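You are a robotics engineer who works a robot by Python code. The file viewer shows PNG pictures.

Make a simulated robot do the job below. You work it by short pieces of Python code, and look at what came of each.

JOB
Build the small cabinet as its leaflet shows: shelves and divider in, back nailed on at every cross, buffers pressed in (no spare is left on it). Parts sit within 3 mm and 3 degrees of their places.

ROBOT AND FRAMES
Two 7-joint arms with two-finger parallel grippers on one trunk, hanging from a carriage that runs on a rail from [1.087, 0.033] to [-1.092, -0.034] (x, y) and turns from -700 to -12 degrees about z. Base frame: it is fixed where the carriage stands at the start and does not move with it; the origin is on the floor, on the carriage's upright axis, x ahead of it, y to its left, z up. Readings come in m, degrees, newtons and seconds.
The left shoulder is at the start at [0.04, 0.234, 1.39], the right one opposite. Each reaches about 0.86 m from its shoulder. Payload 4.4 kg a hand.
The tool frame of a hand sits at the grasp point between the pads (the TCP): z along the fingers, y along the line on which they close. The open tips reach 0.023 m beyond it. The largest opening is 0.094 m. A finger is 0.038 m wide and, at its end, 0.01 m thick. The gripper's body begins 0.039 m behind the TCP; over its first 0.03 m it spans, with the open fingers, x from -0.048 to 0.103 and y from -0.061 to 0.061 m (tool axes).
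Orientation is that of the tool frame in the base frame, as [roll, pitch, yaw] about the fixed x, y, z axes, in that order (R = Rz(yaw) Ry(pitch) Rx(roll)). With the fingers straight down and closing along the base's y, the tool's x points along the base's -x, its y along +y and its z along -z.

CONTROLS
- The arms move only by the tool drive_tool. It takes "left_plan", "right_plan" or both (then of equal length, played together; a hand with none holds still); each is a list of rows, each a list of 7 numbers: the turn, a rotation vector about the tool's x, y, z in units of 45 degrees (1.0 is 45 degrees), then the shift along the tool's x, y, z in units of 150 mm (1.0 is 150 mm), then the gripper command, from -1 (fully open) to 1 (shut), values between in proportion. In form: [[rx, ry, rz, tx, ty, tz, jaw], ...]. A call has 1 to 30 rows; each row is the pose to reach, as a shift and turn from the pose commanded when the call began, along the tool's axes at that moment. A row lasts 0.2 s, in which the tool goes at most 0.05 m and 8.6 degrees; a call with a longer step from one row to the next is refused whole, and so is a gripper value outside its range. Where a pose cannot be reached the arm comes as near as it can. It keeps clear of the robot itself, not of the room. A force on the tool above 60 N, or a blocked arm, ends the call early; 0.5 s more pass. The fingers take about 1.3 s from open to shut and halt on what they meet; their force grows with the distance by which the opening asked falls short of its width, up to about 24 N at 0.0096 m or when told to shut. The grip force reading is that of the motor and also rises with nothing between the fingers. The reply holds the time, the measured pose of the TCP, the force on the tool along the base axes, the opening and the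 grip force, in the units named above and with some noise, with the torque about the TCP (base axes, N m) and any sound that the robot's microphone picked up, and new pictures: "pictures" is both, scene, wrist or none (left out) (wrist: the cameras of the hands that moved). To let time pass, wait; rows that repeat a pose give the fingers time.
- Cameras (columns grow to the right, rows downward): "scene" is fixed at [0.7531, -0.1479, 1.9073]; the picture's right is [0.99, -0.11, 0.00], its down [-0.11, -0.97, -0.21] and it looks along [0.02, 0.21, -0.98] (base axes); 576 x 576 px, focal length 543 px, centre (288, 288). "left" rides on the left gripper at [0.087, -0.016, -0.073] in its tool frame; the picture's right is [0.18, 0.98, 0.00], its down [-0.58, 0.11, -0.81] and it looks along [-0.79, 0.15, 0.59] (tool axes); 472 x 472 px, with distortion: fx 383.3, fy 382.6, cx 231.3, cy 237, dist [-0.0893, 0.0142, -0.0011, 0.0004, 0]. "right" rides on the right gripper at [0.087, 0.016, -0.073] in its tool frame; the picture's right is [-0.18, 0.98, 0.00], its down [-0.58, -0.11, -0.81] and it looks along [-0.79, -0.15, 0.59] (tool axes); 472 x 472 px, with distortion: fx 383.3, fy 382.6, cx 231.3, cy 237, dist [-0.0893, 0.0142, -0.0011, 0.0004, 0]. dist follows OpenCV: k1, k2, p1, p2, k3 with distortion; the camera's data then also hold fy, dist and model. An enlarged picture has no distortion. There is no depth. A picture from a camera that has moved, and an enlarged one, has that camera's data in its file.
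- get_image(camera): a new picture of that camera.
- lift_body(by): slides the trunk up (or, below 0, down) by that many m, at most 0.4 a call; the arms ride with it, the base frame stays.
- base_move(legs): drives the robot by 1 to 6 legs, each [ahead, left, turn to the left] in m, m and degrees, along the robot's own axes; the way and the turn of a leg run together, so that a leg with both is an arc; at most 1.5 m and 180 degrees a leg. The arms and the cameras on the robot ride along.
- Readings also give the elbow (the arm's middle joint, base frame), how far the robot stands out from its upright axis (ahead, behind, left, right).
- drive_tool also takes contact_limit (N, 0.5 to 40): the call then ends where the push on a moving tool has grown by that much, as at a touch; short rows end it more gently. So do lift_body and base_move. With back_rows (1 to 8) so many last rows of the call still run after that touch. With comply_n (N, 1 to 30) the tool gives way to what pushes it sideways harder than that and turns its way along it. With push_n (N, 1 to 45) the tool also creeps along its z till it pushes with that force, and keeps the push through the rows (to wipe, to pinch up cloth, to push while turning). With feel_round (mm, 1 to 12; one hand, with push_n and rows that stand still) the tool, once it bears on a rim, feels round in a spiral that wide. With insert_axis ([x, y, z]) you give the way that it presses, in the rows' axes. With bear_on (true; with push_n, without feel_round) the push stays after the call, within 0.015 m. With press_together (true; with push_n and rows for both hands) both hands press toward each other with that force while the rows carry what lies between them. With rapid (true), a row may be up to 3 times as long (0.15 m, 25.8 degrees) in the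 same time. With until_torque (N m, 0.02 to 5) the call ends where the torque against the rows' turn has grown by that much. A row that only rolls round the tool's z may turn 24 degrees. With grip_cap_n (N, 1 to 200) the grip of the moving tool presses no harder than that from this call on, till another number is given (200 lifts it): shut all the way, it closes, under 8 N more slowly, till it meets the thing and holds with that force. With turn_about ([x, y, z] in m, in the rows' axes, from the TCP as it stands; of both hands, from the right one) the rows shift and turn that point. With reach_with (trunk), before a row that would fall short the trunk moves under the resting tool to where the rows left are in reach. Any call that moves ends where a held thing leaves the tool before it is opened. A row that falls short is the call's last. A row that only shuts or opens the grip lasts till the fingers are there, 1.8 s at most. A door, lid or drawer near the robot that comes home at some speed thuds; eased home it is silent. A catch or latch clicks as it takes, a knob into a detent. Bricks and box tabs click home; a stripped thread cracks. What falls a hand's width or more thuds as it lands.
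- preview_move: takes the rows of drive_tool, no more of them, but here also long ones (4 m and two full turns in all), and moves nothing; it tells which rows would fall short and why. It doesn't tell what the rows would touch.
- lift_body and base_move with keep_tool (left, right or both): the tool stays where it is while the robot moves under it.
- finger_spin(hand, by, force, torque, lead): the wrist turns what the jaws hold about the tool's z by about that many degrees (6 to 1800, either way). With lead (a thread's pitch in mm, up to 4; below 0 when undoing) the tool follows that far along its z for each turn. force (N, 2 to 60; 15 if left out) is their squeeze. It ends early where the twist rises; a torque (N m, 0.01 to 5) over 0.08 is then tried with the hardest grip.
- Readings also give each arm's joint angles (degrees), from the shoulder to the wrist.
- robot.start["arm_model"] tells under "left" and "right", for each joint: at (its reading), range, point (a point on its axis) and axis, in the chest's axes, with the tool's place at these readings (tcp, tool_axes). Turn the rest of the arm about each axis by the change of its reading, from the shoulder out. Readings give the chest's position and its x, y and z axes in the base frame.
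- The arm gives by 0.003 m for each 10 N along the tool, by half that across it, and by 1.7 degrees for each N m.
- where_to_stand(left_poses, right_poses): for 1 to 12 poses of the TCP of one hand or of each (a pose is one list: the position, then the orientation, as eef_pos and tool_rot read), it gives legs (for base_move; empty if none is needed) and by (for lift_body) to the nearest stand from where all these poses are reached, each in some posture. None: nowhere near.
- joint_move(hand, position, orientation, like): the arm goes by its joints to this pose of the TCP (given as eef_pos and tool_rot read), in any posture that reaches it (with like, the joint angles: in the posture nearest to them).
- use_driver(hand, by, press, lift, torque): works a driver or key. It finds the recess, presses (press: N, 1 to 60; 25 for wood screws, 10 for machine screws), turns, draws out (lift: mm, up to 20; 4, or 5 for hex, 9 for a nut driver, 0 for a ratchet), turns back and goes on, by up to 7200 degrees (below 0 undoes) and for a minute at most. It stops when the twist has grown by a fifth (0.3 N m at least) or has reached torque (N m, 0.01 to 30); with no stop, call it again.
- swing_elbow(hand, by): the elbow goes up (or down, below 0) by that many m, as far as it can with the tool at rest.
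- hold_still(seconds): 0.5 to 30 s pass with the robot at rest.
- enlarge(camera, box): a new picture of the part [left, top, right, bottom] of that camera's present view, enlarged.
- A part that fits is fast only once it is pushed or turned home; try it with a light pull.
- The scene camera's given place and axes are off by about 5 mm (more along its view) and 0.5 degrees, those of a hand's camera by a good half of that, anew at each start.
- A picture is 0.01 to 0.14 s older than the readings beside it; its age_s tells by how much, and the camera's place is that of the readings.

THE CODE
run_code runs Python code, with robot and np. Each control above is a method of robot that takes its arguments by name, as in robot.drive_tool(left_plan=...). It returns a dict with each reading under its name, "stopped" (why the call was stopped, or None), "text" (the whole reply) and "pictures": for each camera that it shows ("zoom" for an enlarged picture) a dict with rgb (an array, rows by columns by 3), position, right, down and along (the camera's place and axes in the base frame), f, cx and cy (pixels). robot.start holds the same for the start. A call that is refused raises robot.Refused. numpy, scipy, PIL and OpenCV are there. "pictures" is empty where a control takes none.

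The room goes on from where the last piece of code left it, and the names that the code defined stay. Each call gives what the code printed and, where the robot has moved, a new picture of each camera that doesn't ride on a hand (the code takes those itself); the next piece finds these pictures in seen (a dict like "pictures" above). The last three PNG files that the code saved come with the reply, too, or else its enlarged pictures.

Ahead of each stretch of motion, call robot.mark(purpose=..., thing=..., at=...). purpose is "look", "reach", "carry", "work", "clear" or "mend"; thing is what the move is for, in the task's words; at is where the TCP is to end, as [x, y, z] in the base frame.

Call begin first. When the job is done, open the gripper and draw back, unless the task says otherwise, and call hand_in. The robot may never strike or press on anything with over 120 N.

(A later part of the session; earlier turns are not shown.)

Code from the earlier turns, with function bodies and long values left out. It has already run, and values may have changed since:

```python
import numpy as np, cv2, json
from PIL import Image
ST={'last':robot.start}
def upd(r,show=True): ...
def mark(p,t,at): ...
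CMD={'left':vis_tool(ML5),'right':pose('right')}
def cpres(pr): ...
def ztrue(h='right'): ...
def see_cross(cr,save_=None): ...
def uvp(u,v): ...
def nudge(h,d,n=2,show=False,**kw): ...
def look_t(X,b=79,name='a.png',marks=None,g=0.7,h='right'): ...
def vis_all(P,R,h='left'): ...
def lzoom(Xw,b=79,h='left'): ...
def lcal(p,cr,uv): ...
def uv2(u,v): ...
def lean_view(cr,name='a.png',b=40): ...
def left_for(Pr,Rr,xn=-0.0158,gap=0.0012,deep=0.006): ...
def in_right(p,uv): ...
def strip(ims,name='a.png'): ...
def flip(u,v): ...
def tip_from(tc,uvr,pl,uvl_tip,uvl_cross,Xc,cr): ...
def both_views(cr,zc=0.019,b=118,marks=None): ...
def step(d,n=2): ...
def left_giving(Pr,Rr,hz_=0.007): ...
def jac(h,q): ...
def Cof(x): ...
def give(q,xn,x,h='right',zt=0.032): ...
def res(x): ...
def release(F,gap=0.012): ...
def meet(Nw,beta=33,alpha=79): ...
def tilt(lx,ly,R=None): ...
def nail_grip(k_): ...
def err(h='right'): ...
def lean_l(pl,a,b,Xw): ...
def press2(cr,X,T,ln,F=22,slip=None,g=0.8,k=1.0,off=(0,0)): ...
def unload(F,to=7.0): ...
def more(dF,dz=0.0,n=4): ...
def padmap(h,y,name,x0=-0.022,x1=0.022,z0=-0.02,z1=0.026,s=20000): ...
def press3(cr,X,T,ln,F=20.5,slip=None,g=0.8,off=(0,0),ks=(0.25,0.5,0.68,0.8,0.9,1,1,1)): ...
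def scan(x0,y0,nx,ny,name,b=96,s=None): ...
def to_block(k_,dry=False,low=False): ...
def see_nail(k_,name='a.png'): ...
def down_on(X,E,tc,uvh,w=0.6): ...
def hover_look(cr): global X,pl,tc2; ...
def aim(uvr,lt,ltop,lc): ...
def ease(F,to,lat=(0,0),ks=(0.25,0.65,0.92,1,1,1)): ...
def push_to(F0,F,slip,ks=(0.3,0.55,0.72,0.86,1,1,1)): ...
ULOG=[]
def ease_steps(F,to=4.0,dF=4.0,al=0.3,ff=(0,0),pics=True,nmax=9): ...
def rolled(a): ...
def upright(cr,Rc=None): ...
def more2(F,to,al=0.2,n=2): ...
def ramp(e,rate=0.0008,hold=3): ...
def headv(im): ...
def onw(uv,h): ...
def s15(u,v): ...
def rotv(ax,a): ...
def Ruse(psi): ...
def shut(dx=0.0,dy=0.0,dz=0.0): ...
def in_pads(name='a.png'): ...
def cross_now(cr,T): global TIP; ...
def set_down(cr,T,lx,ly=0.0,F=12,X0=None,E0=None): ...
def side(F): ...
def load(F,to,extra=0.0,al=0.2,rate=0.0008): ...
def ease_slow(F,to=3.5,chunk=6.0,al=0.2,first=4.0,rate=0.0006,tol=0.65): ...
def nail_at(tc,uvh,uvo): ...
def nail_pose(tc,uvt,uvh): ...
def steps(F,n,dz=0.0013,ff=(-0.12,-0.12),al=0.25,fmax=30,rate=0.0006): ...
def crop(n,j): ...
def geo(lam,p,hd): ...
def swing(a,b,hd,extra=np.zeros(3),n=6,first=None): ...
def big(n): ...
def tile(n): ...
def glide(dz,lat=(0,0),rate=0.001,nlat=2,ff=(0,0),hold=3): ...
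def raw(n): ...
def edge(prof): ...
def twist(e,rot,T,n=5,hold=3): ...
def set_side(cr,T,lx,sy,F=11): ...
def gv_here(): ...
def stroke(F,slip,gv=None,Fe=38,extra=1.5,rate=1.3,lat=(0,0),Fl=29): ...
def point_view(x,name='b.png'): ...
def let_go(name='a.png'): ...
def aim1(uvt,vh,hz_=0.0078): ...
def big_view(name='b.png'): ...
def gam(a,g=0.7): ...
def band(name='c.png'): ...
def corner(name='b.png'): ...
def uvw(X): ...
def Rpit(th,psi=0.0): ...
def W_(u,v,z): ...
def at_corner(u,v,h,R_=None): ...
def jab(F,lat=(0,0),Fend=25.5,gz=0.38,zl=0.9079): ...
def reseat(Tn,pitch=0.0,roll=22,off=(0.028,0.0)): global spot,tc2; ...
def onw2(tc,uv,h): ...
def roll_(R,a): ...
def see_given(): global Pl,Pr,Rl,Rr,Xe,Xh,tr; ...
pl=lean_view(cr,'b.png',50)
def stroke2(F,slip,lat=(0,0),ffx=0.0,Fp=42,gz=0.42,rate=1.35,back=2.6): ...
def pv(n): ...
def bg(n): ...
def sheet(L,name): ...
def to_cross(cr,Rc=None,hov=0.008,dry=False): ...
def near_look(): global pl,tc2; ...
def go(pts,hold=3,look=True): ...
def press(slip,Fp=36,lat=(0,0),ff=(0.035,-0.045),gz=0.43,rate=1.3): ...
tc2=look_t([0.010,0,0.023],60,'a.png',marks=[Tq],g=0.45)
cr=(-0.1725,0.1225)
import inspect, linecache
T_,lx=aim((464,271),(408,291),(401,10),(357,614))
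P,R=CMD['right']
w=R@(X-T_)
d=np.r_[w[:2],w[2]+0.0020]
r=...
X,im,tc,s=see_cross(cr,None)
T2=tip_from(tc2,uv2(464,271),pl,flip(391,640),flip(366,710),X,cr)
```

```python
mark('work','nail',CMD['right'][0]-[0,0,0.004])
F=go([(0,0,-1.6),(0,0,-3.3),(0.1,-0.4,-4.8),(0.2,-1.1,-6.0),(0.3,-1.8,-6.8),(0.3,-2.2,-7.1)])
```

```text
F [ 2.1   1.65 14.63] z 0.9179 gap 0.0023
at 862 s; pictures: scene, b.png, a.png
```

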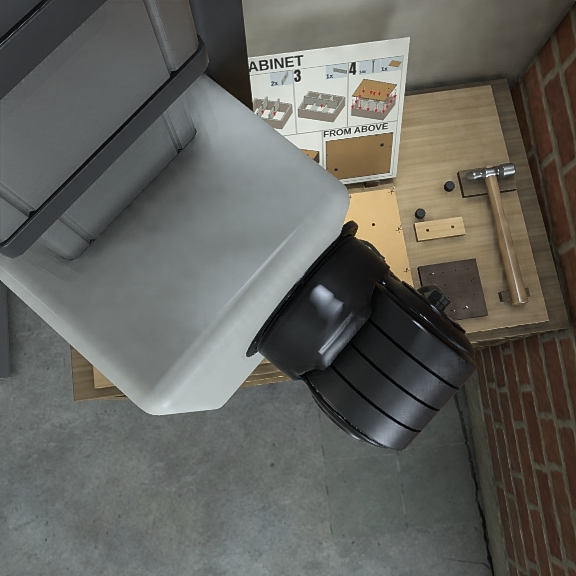

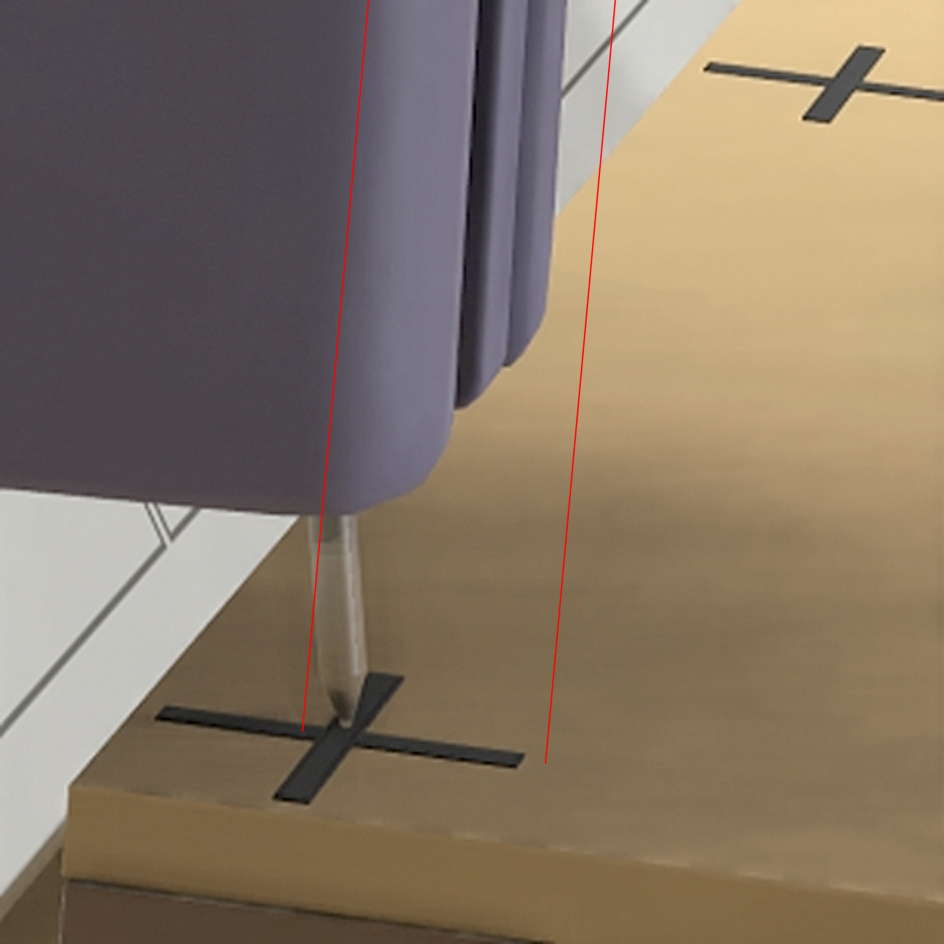

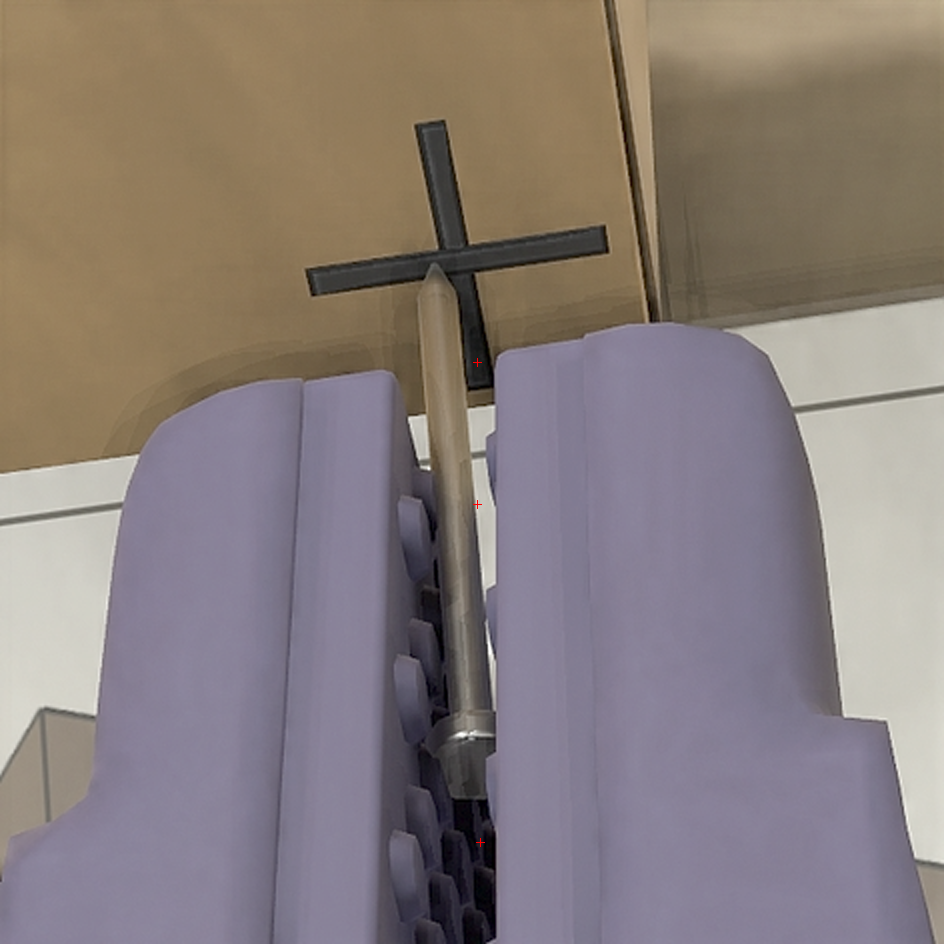

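```python
F=go([(0.3,-0.8,0.3),(0.6,-1.6,0.6),(0.8,-2.2,0.7)])
```

```text
F [-0.02  1.35 11.1 ] z 0.9187 gap 0.0023
at 863 s; pictures: scene, b.png, a.png
```

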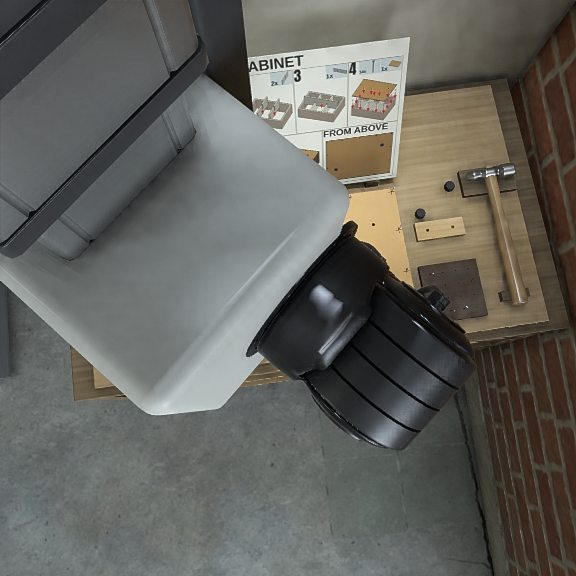

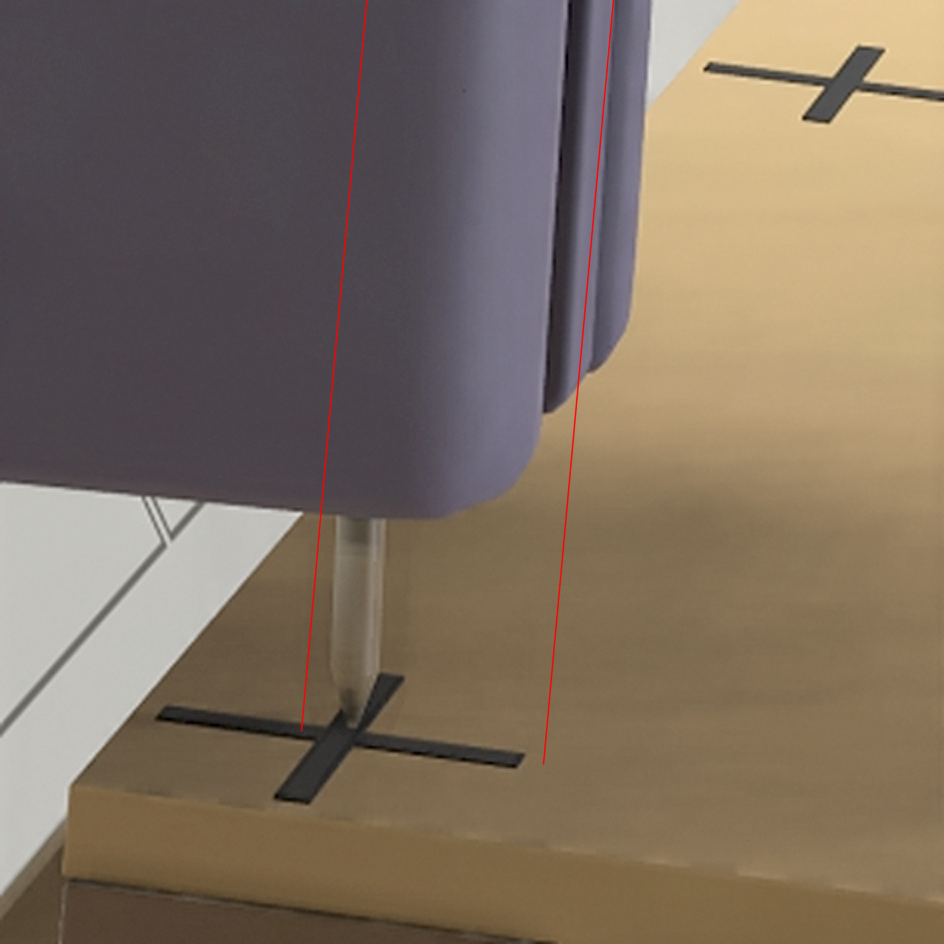

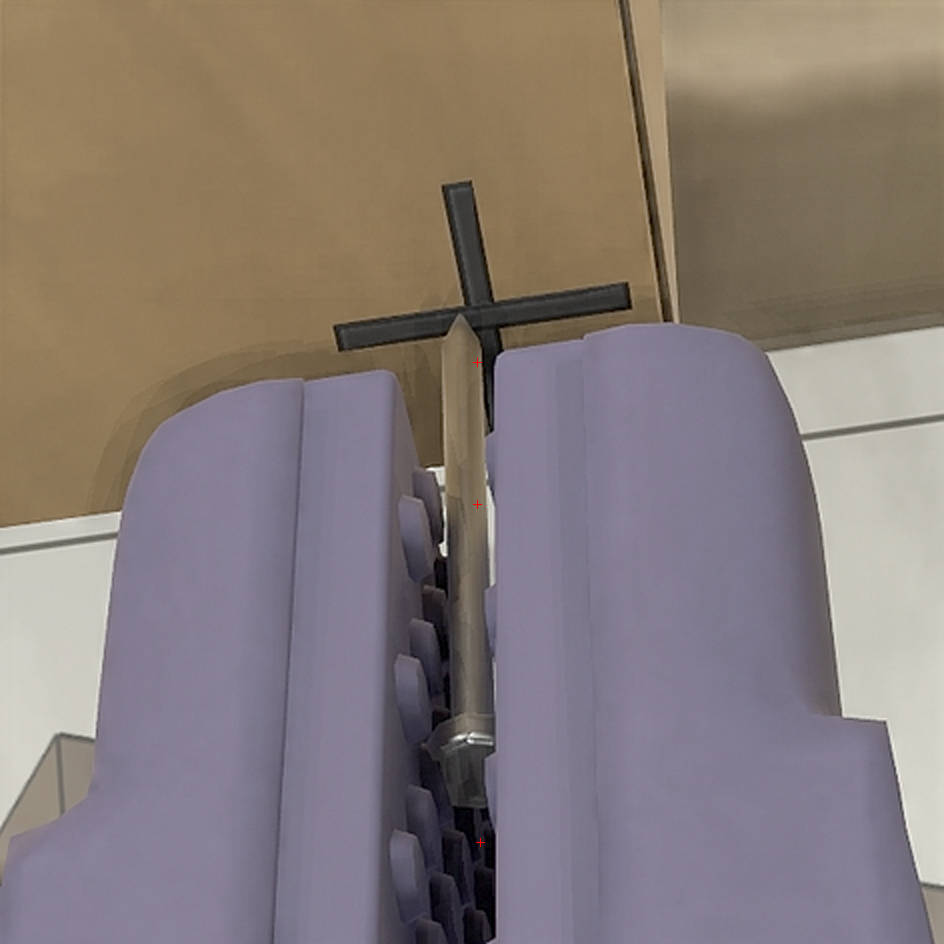

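```python
F=go([(0.0,-0.7,-0.5),(0.05,-1.3,-1.0),(0.05,-1.6,-1.3)])
```

```text
F [ 0.61  1.34 13.09] z 0.9182 gap 0.0023
at 865 s; pictures: scene, b.png, a.png
```

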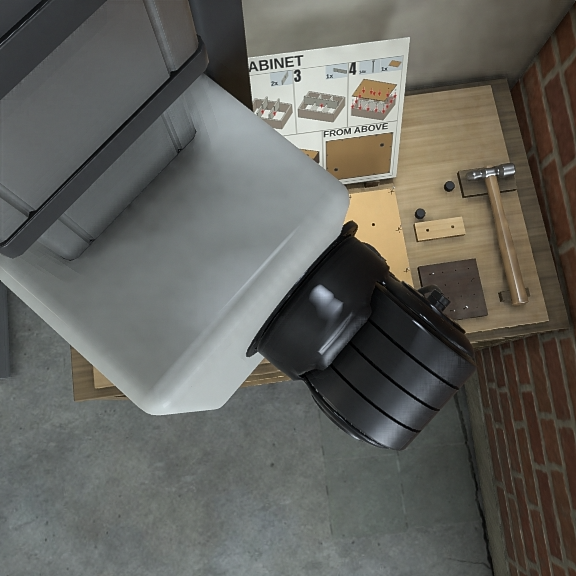

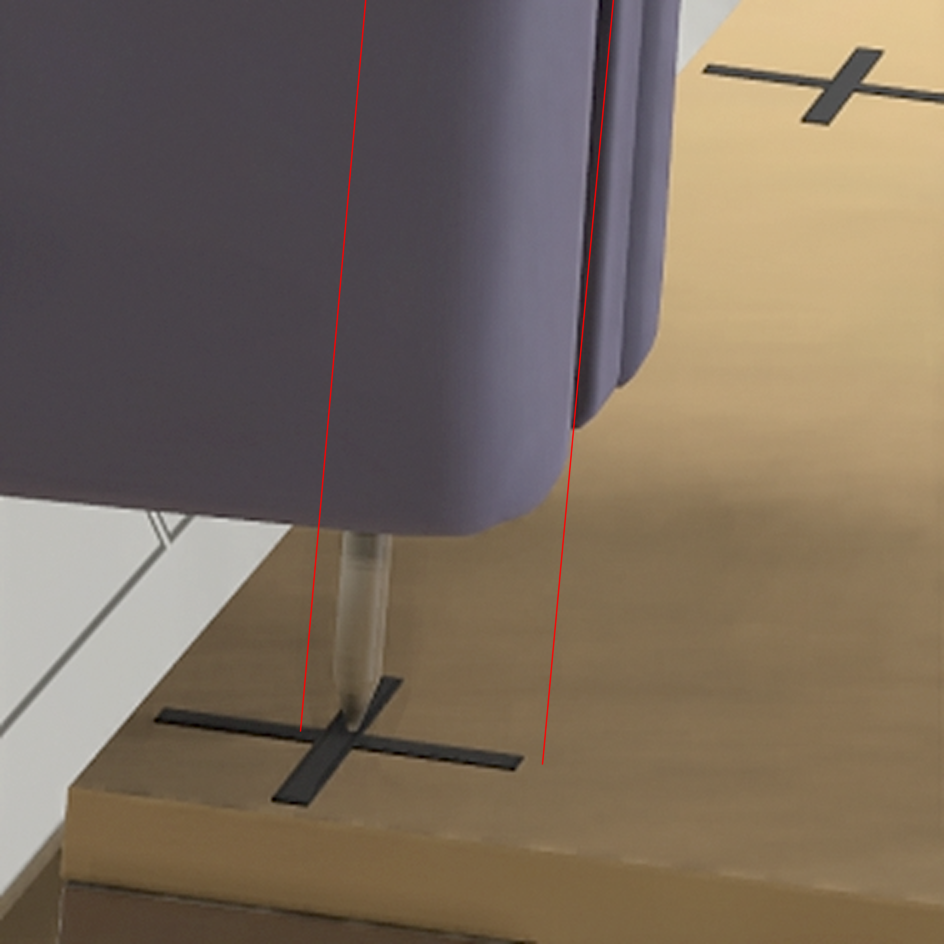

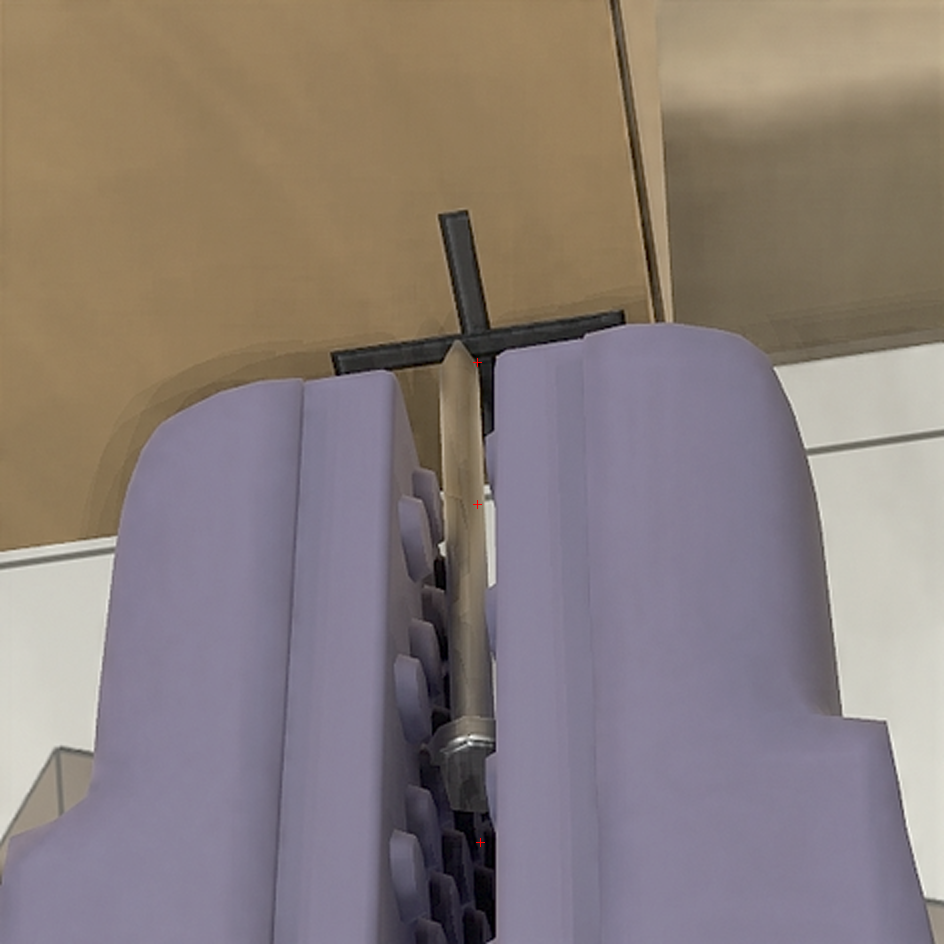

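```python
F=press(3.6,lat=(0.05,-0.4))
```

```text
F [ 0.43 -2.28 22.13] z 0.9082 gap 0.0023
at 867 s; pictures: scene, b.png, a.png, c.png
```

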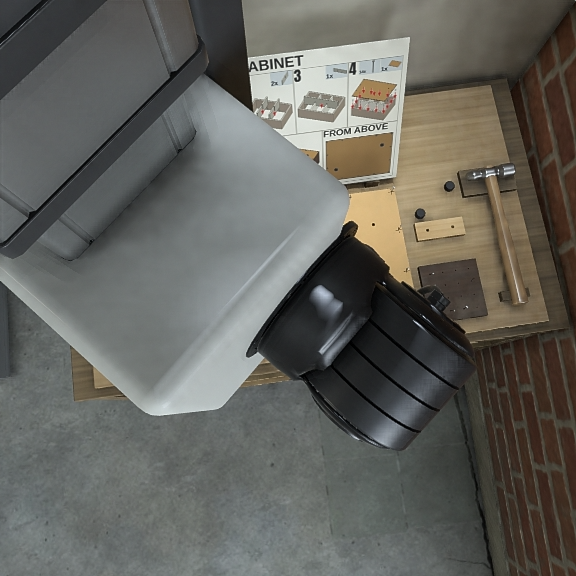

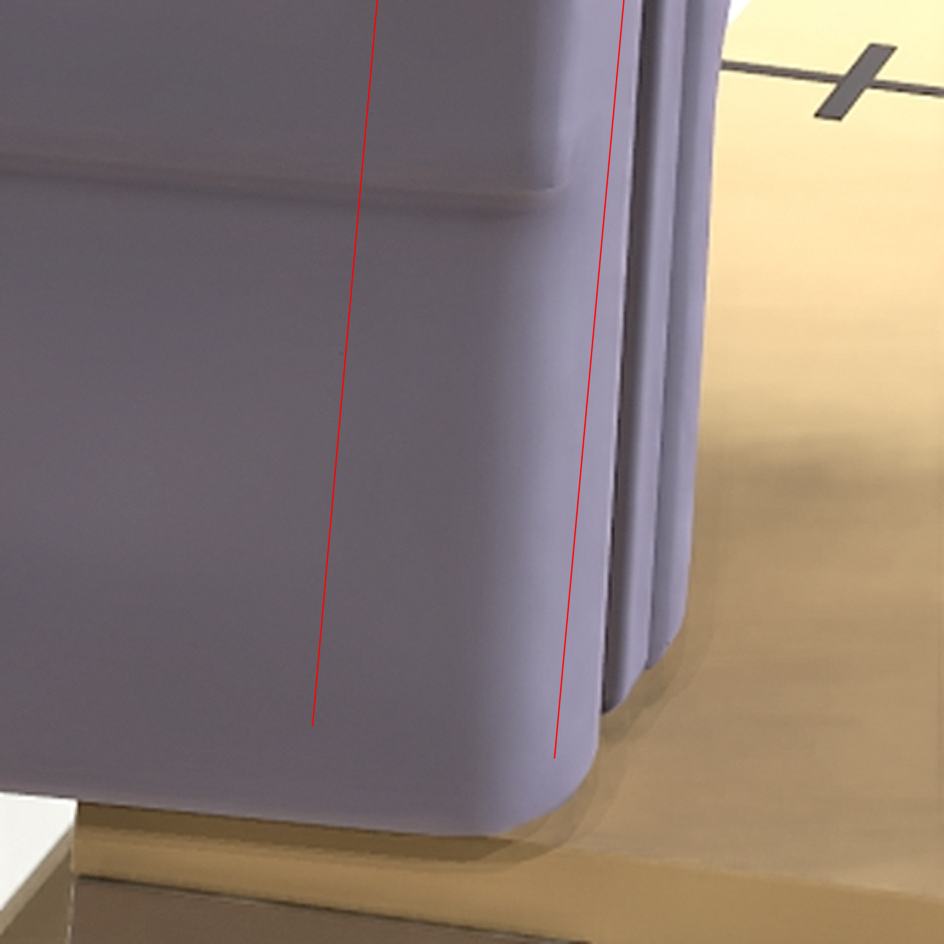

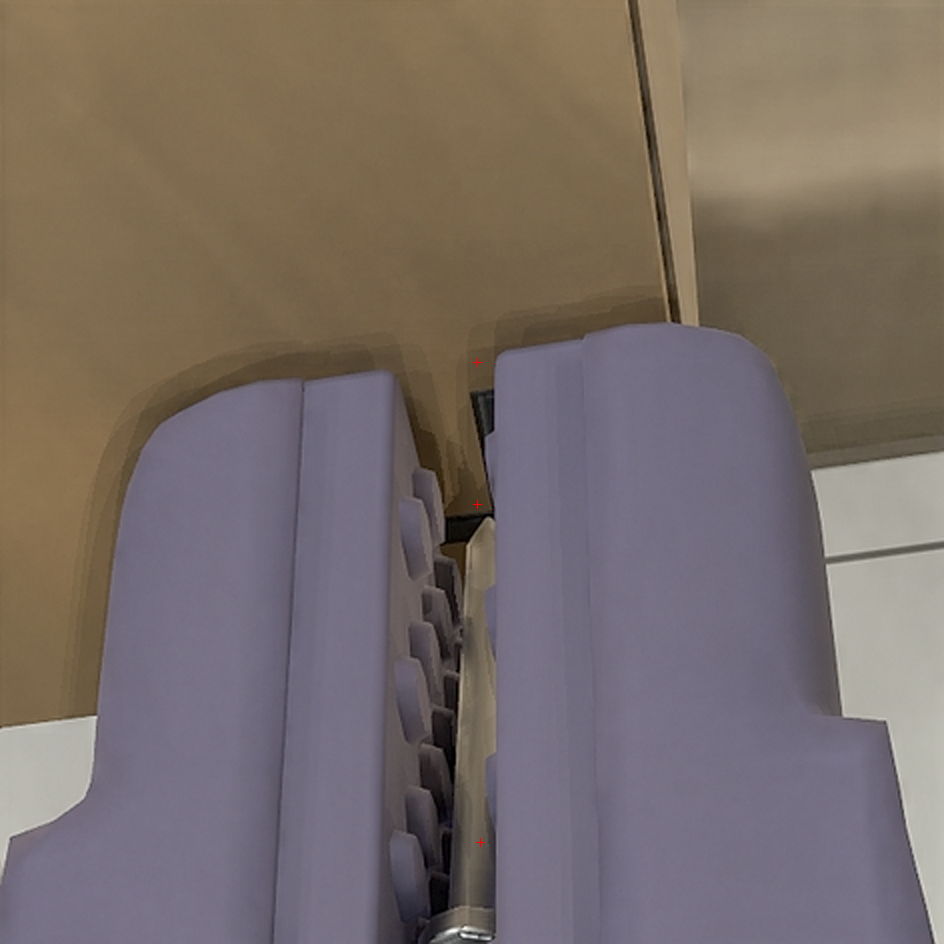

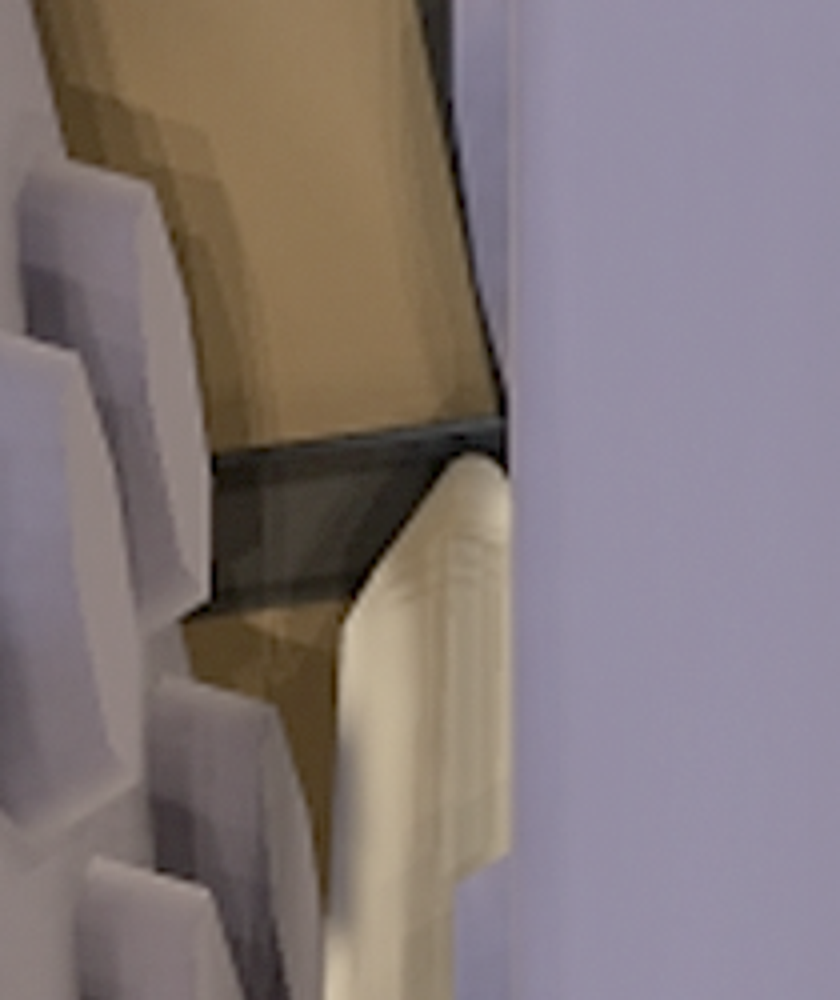

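```python
for x in ULOG: print(x[0],(np.array(x[1])*1000).round(1),np.round(x[2],1),x[3:] )
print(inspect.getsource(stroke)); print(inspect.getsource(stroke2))
p=robot.enlarge(camera='scene',box=[395,150,545,330])['pictures']['zoom']
Image.fromarray(p['rgb']).resize((p['rgb'].shape[1]*2,p['rgb'].shape[0]*2),Image.BICUBIC).save('a.png')
print(ST['last']['text'])
```

```text
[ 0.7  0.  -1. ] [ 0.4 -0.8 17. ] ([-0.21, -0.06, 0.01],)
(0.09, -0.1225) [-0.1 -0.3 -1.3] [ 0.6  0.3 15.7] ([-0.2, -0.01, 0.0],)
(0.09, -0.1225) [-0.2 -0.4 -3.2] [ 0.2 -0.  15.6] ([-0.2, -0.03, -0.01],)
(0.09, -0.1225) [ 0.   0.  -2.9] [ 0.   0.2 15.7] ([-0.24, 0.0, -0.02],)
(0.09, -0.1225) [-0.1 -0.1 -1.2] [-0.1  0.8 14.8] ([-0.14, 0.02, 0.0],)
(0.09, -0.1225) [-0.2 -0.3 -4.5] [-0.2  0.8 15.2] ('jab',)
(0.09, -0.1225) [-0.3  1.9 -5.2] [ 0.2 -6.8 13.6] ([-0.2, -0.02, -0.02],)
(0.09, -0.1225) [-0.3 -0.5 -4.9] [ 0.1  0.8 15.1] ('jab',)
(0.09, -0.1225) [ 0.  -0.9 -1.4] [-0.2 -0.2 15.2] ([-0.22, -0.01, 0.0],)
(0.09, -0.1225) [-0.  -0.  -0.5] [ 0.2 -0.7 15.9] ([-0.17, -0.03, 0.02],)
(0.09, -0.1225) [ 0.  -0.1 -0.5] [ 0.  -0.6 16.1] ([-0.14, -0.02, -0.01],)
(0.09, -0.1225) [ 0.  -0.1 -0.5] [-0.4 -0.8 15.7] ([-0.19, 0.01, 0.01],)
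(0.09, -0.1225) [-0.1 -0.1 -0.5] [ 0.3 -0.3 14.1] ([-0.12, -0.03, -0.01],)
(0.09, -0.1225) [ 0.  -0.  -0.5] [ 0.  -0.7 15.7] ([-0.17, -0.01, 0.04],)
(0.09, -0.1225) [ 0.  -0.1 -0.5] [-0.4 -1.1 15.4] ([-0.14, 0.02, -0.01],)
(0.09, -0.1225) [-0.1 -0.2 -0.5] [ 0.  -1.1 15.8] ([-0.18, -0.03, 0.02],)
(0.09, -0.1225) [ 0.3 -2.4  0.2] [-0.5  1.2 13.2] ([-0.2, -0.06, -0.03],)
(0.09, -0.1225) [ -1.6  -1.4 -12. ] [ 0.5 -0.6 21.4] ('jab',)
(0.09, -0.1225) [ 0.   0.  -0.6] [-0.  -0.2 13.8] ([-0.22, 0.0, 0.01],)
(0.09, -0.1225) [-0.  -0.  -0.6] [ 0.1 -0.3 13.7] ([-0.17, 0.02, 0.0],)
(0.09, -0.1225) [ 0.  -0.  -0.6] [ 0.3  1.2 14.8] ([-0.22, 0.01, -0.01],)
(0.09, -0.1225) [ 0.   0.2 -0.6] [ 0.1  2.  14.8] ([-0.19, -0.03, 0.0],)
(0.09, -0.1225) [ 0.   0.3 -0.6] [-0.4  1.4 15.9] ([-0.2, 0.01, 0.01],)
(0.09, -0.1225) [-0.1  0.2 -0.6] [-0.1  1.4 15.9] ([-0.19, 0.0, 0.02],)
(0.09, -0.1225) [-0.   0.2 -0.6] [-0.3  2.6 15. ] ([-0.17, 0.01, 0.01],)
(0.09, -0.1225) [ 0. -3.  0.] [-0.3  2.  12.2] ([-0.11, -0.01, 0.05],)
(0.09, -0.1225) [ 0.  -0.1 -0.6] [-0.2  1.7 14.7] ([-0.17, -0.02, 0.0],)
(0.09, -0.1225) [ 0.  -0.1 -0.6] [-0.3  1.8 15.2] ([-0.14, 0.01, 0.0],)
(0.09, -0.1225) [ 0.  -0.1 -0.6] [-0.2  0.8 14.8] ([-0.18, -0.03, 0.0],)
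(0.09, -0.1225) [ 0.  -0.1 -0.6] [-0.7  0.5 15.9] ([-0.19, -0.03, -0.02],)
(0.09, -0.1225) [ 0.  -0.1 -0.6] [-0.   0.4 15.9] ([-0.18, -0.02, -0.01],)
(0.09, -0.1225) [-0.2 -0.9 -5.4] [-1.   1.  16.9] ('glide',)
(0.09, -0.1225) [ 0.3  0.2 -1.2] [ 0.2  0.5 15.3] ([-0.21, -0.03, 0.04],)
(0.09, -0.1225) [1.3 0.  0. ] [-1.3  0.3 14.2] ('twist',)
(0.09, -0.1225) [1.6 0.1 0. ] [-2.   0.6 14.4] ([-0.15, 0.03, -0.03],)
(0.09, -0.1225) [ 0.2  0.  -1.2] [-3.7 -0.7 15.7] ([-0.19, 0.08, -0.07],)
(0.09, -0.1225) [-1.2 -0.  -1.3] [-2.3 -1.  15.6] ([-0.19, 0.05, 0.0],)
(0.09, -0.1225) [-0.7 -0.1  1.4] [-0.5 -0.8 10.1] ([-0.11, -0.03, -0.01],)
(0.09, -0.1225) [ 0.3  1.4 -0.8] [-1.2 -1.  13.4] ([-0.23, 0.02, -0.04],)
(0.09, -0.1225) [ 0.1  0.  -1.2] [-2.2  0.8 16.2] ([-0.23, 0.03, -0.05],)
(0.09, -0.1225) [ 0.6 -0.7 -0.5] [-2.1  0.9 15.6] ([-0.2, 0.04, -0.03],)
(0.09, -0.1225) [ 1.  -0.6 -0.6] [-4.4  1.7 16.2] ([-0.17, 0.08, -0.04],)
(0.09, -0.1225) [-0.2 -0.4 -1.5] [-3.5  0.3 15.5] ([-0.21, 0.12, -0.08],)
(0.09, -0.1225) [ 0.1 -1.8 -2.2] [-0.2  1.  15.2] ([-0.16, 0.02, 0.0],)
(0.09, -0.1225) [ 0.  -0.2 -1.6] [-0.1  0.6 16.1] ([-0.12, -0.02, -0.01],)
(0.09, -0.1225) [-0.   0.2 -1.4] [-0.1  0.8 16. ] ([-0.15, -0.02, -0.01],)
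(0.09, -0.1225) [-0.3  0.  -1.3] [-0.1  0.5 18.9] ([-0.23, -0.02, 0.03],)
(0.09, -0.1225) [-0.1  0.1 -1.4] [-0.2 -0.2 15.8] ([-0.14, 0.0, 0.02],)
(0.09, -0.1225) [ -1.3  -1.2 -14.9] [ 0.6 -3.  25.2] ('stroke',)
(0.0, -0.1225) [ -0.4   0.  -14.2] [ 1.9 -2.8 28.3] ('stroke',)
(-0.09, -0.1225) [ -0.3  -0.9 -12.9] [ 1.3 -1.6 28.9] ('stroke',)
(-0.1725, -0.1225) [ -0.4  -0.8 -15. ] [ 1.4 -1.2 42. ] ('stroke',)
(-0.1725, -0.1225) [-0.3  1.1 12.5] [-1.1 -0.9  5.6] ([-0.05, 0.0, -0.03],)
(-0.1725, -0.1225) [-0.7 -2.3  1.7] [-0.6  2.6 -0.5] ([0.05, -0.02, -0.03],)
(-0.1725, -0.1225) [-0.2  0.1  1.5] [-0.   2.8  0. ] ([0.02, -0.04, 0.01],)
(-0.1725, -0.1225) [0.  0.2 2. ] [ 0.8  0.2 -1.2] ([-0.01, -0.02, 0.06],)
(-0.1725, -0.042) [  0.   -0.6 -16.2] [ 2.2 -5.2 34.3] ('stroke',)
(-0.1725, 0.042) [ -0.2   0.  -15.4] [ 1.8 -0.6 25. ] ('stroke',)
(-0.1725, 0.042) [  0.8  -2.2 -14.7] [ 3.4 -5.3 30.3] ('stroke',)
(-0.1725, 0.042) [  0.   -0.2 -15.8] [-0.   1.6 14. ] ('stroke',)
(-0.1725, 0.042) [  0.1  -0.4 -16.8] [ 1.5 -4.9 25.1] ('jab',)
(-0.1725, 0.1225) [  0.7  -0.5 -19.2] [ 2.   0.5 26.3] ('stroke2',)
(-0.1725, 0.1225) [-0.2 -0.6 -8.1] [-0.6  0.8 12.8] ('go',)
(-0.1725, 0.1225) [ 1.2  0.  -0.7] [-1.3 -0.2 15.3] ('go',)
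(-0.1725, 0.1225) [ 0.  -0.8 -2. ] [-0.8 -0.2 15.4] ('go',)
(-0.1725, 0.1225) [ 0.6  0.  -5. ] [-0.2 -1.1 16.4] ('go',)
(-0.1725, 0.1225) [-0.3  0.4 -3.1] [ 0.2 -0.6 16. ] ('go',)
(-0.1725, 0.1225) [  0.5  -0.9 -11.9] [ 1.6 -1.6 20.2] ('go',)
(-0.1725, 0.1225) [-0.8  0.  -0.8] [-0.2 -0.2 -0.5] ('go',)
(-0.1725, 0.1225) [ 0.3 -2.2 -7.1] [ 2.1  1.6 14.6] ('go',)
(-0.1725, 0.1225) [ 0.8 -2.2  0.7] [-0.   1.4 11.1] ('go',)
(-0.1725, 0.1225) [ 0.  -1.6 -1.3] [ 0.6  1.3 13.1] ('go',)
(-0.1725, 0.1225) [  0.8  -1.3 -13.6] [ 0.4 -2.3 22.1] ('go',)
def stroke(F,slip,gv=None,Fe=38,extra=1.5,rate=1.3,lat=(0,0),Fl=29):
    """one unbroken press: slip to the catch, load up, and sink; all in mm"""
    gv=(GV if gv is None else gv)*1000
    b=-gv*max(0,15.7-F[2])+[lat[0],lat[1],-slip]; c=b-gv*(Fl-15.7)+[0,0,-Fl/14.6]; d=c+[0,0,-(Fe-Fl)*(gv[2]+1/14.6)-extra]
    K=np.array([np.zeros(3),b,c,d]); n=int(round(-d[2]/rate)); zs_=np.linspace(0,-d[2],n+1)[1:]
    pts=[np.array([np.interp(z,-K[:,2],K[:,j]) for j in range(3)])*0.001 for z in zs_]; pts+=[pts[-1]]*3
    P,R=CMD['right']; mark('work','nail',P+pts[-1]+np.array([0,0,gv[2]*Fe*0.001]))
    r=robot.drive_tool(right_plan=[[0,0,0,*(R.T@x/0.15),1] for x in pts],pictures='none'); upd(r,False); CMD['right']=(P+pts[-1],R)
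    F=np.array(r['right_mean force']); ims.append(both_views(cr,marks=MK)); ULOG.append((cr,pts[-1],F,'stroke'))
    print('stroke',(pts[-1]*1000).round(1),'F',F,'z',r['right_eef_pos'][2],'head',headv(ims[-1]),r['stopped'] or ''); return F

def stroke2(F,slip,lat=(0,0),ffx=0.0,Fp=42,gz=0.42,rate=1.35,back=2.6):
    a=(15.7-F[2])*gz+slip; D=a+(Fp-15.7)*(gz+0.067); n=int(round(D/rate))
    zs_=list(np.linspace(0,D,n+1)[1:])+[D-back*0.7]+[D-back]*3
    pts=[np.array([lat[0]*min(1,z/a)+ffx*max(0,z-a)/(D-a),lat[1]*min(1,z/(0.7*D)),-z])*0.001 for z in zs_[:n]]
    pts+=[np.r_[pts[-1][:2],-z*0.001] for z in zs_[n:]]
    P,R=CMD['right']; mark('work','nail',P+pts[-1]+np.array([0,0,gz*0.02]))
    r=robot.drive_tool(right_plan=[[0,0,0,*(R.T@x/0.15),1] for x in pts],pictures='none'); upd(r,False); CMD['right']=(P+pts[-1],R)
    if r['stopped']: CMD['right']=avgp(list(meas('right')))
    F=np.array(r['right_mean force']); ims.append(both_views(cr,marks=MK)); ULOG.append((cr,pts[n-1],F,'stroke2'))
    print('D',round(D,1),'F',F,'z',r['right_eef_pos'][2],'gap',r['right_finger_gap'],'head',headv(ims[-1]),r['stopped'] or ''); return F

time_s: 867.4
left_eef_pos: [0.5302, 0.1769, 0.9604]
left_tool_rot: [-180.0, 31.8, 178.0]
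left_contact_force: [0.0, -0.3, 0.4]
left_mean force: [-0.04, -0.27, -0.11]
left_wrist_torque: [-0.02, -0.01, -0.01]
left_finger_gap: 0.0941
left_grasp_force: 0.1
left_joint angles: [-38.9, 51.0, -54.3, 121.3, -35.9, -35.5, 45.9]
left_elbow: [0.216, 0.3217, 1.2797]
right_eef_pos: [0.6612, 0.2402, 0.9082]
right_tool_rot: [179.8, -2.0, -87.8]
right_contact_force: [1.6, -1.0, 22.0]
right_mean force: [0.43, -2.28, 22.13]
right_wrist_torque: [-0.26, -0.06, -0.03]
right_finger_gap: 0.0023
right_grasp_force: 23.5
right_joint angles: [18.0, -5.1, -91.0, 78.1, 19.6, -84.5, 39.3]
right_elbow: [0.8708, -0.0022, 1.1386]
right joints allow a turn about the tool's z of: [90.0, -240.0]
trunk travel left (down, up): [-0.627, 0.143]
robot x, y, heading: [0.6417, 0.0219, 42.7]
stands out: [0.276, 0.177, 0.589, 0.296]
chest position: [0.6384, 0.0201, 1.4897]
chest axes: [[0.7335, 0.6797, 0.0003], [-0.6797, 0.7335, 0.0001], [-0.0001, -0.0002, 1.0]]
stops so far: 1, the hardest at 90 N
at 867 s; pictures: a.png
```

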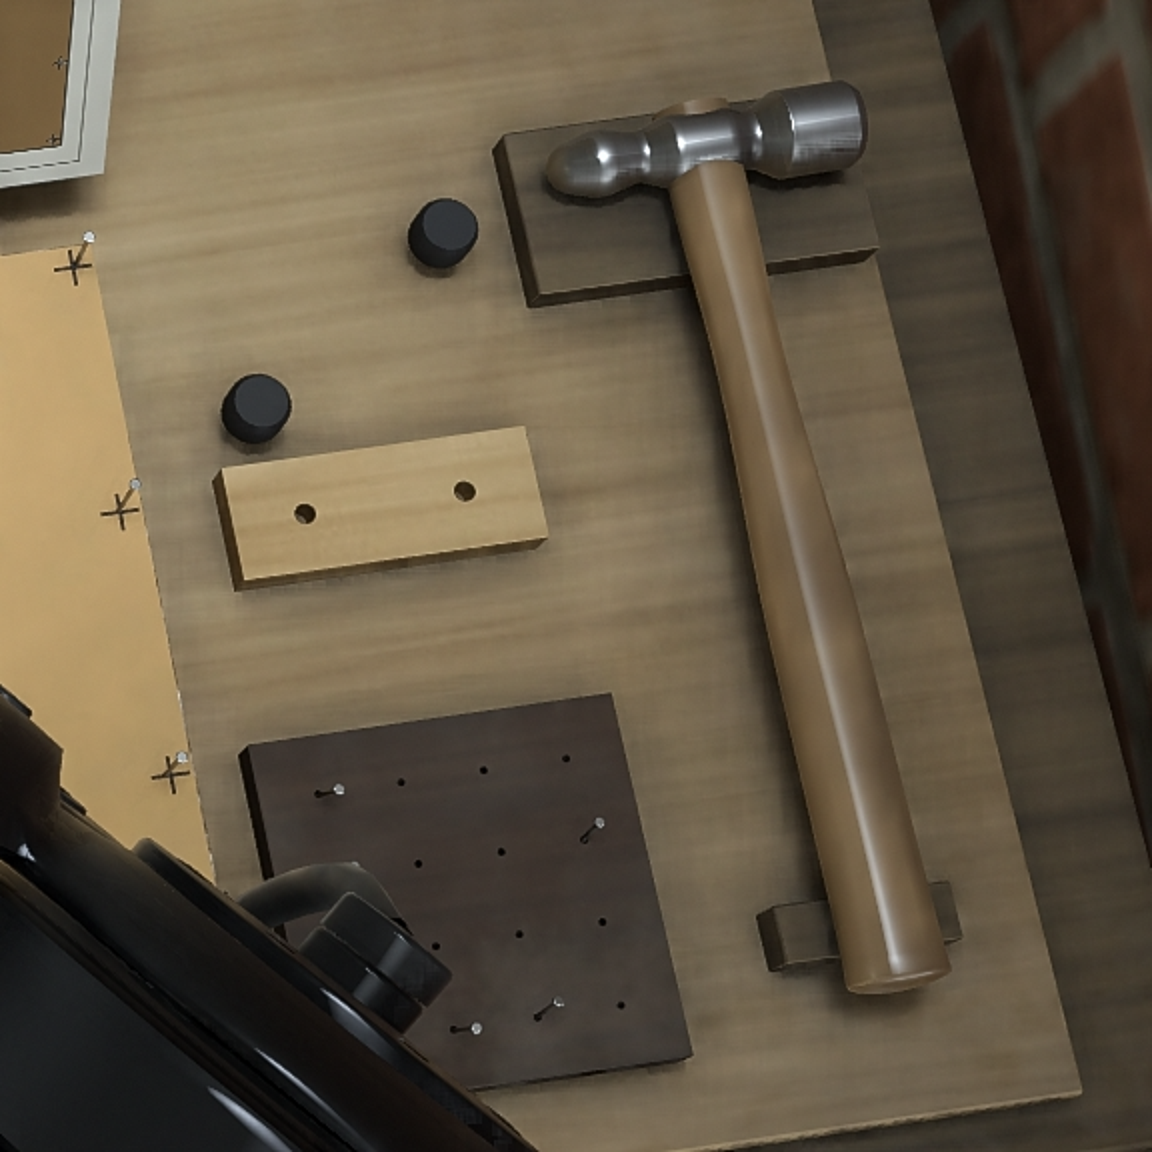

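```python
ks=sorted([int(k[4:]) for k in linecache.cache if k.startswith('code') and k[4:].isdigit()])
import os,json
fs=sorted(os.listdir('pics')); print(len(fs),fs[-6:])
im=Image.open('pics/'+fs[-3]); print(im.size,{k_:str(v)[:600] for k_,v in im.info.items()})
```

```text
5202 ['997_right.json', '997_right.png', '998_zoom.json', '998_zoom.png', '999_scene.json', '999_scene.png']
(472, 472) {}
at 867 s; pictures: none, as the robot has not moved
```

```python
print(open('pics/998_zoom.json').read()[:700])
L=[]
for f in fs:
    if f.endswith('_zoom.json'):
        j=json.load(open('pics/'+f)); L.append((int(f.split('_')[0]),j))
L.sort(key=lambda x:x[0])
from collections import Counter
c=Counter((round(j['f']),round(j['cx']),round(j['cy'])) for n,j in L if n>1500); print(c.most_common(12))
```

```text
{"position": [0.9965, 0.1077, 0.987], "right": [-0.9986, 0.0534, -0.0032], "down": [0.0291, 0.5922, 0.8053], "along": [0.0449, 0.804, -0.593], "f": 1231.7, "cx": 260.5, "cy": 723.9, "age_s": 0.046}
[((1501, 233, 605), 116), ((1495, 233, 648), 55), ((4401, 1421, 793), 36), ((4401, 1421, 781), 16), ((5543, 1728, 922), 14), ((4401, 1421, 805), 11), ((1780, 228, 621), 11), ((4410, 1412, 794), 10), ((5543, 1728, 908), 8), ((1487, 202, 694), 8), ((1512, 229, 499), 8), ((2239, 235, 865), 7)]
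at 867 s; pictures: none, as the robot has not moved
```

```python
def grp(key): return [n for n,j in L if (round(j['f']),round(j['cx']),round(j['cy']))==key]
g1=grp((1495,233,648)); g2=grp((1501,233,605)); print(g1); print(g2)
def edge(n,r0,r1):
    a=np.array(Image.open('pics/%d_zoom.png'%n).convert('RGB')).astype(float)
    pur=(a[...,2]-a[...,1]); prof=pur[r0:r1].mean(0); return a,prof
def montage(ns,name,r0=120,r1=472,c0=190,c1=266,per=18):
    rows=[]
    for i in range(0,len(ns),per):
        st=[]
        for n in ns[i:i+per]:
            a=gam(np.array(Image.open('pics/%d_zoom.png'%n).convert('RGB')))[r0:r1,c0:c1].copy(); cv2.putText(a,str(n),(2,12),cv2.FONT_HERSHEY_SIMPLEX,0.4,(255,255,255),1); st.append(a)
        st+=[np.zeros_like(st[0])]*(per-len(st)); rows.append(np.hstack(st))
    Image.fromarray(np.vstack(rows)).save(name)
montage(g1,'a.png',per=19)
```

```text
[1222, 1275, 1295, 1332, 1370, 1448, 1534, 1620, 1656, 1669, 1762, 1775, 1818, 1831, 1863, 1876, 1918, 1926, 1987, 1993, 2004, 2047, 2116, 2127, 2209, 2215, 2226, 2308, 2321, 2369, 2382, 2435, 2478, 2524, 2615, 2657, 2682, 2695, 2727, 2738, 2744, 2770, 2861, 2897, 2954, 3028, 3033, 3038, 3043, 3048, 3053, 3058, 3063, 3114, 3120, 3125, 3133, 3139, 3144, 3149, 3154]
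[918, 923, 929, 935, 941, 947, 951, 983, 1063, 1068, 1073, 1106, 1111, 1122, 1151, 1156, 1161, 1225, 1230, 1234, 1239, 1244, 1249, 1253, 1257, 1261, 1265, 1269, 1298, 1307, 1335, 1340, 1345, 1350, 1355, 1360, 1451, 1456, 1461, 1466, 1471, 1476, 1480, 1484, 1488, 1492, 1496, 1500, 1505, 1510, 1544, 1549, 1554, 1559, 1564, 1568, 1572, 1576, 1581, 1585, 1589, 1593, 1598, 1628, 1633, 1638, 1677, 1684, 1691, 1698, 1703, 1708, 1783, 1790, 1797, 1802, 1808, 1839, 1846, 1853, 1884, 1888, 1895, 1902, 1934, 1941, 1948, 1952, 1956, 1960, 1964, 1968, 1972, 1976, 2012, 2016, 2023, 2030, 2037, 2054, 2059, 2063, 2067, 2071, 2075, 2079, 2083, 2088, 2092, 2096, 2100, 2104, 2108, 2135, 2142, 2149, 2168, 2173, 2177, 2182, 2186, 2191, 2196, 2234, 2241, 2245, 2252, 2259, 2266, 2274, 2329, 2336, 2343, 2347, 2352, 2357, 2390, 2397, 2443, 2450, 2486, 2491, 2532, 2537, 2544, 2550, 2556, 2562, 2568, 2580, 2592, 2623, 2630, 2665, 2672, 2703, 2710, 2751, 2758, 2871, 2880, 2962, 2970, 2978]
at 867 s; pictures: a.png
```

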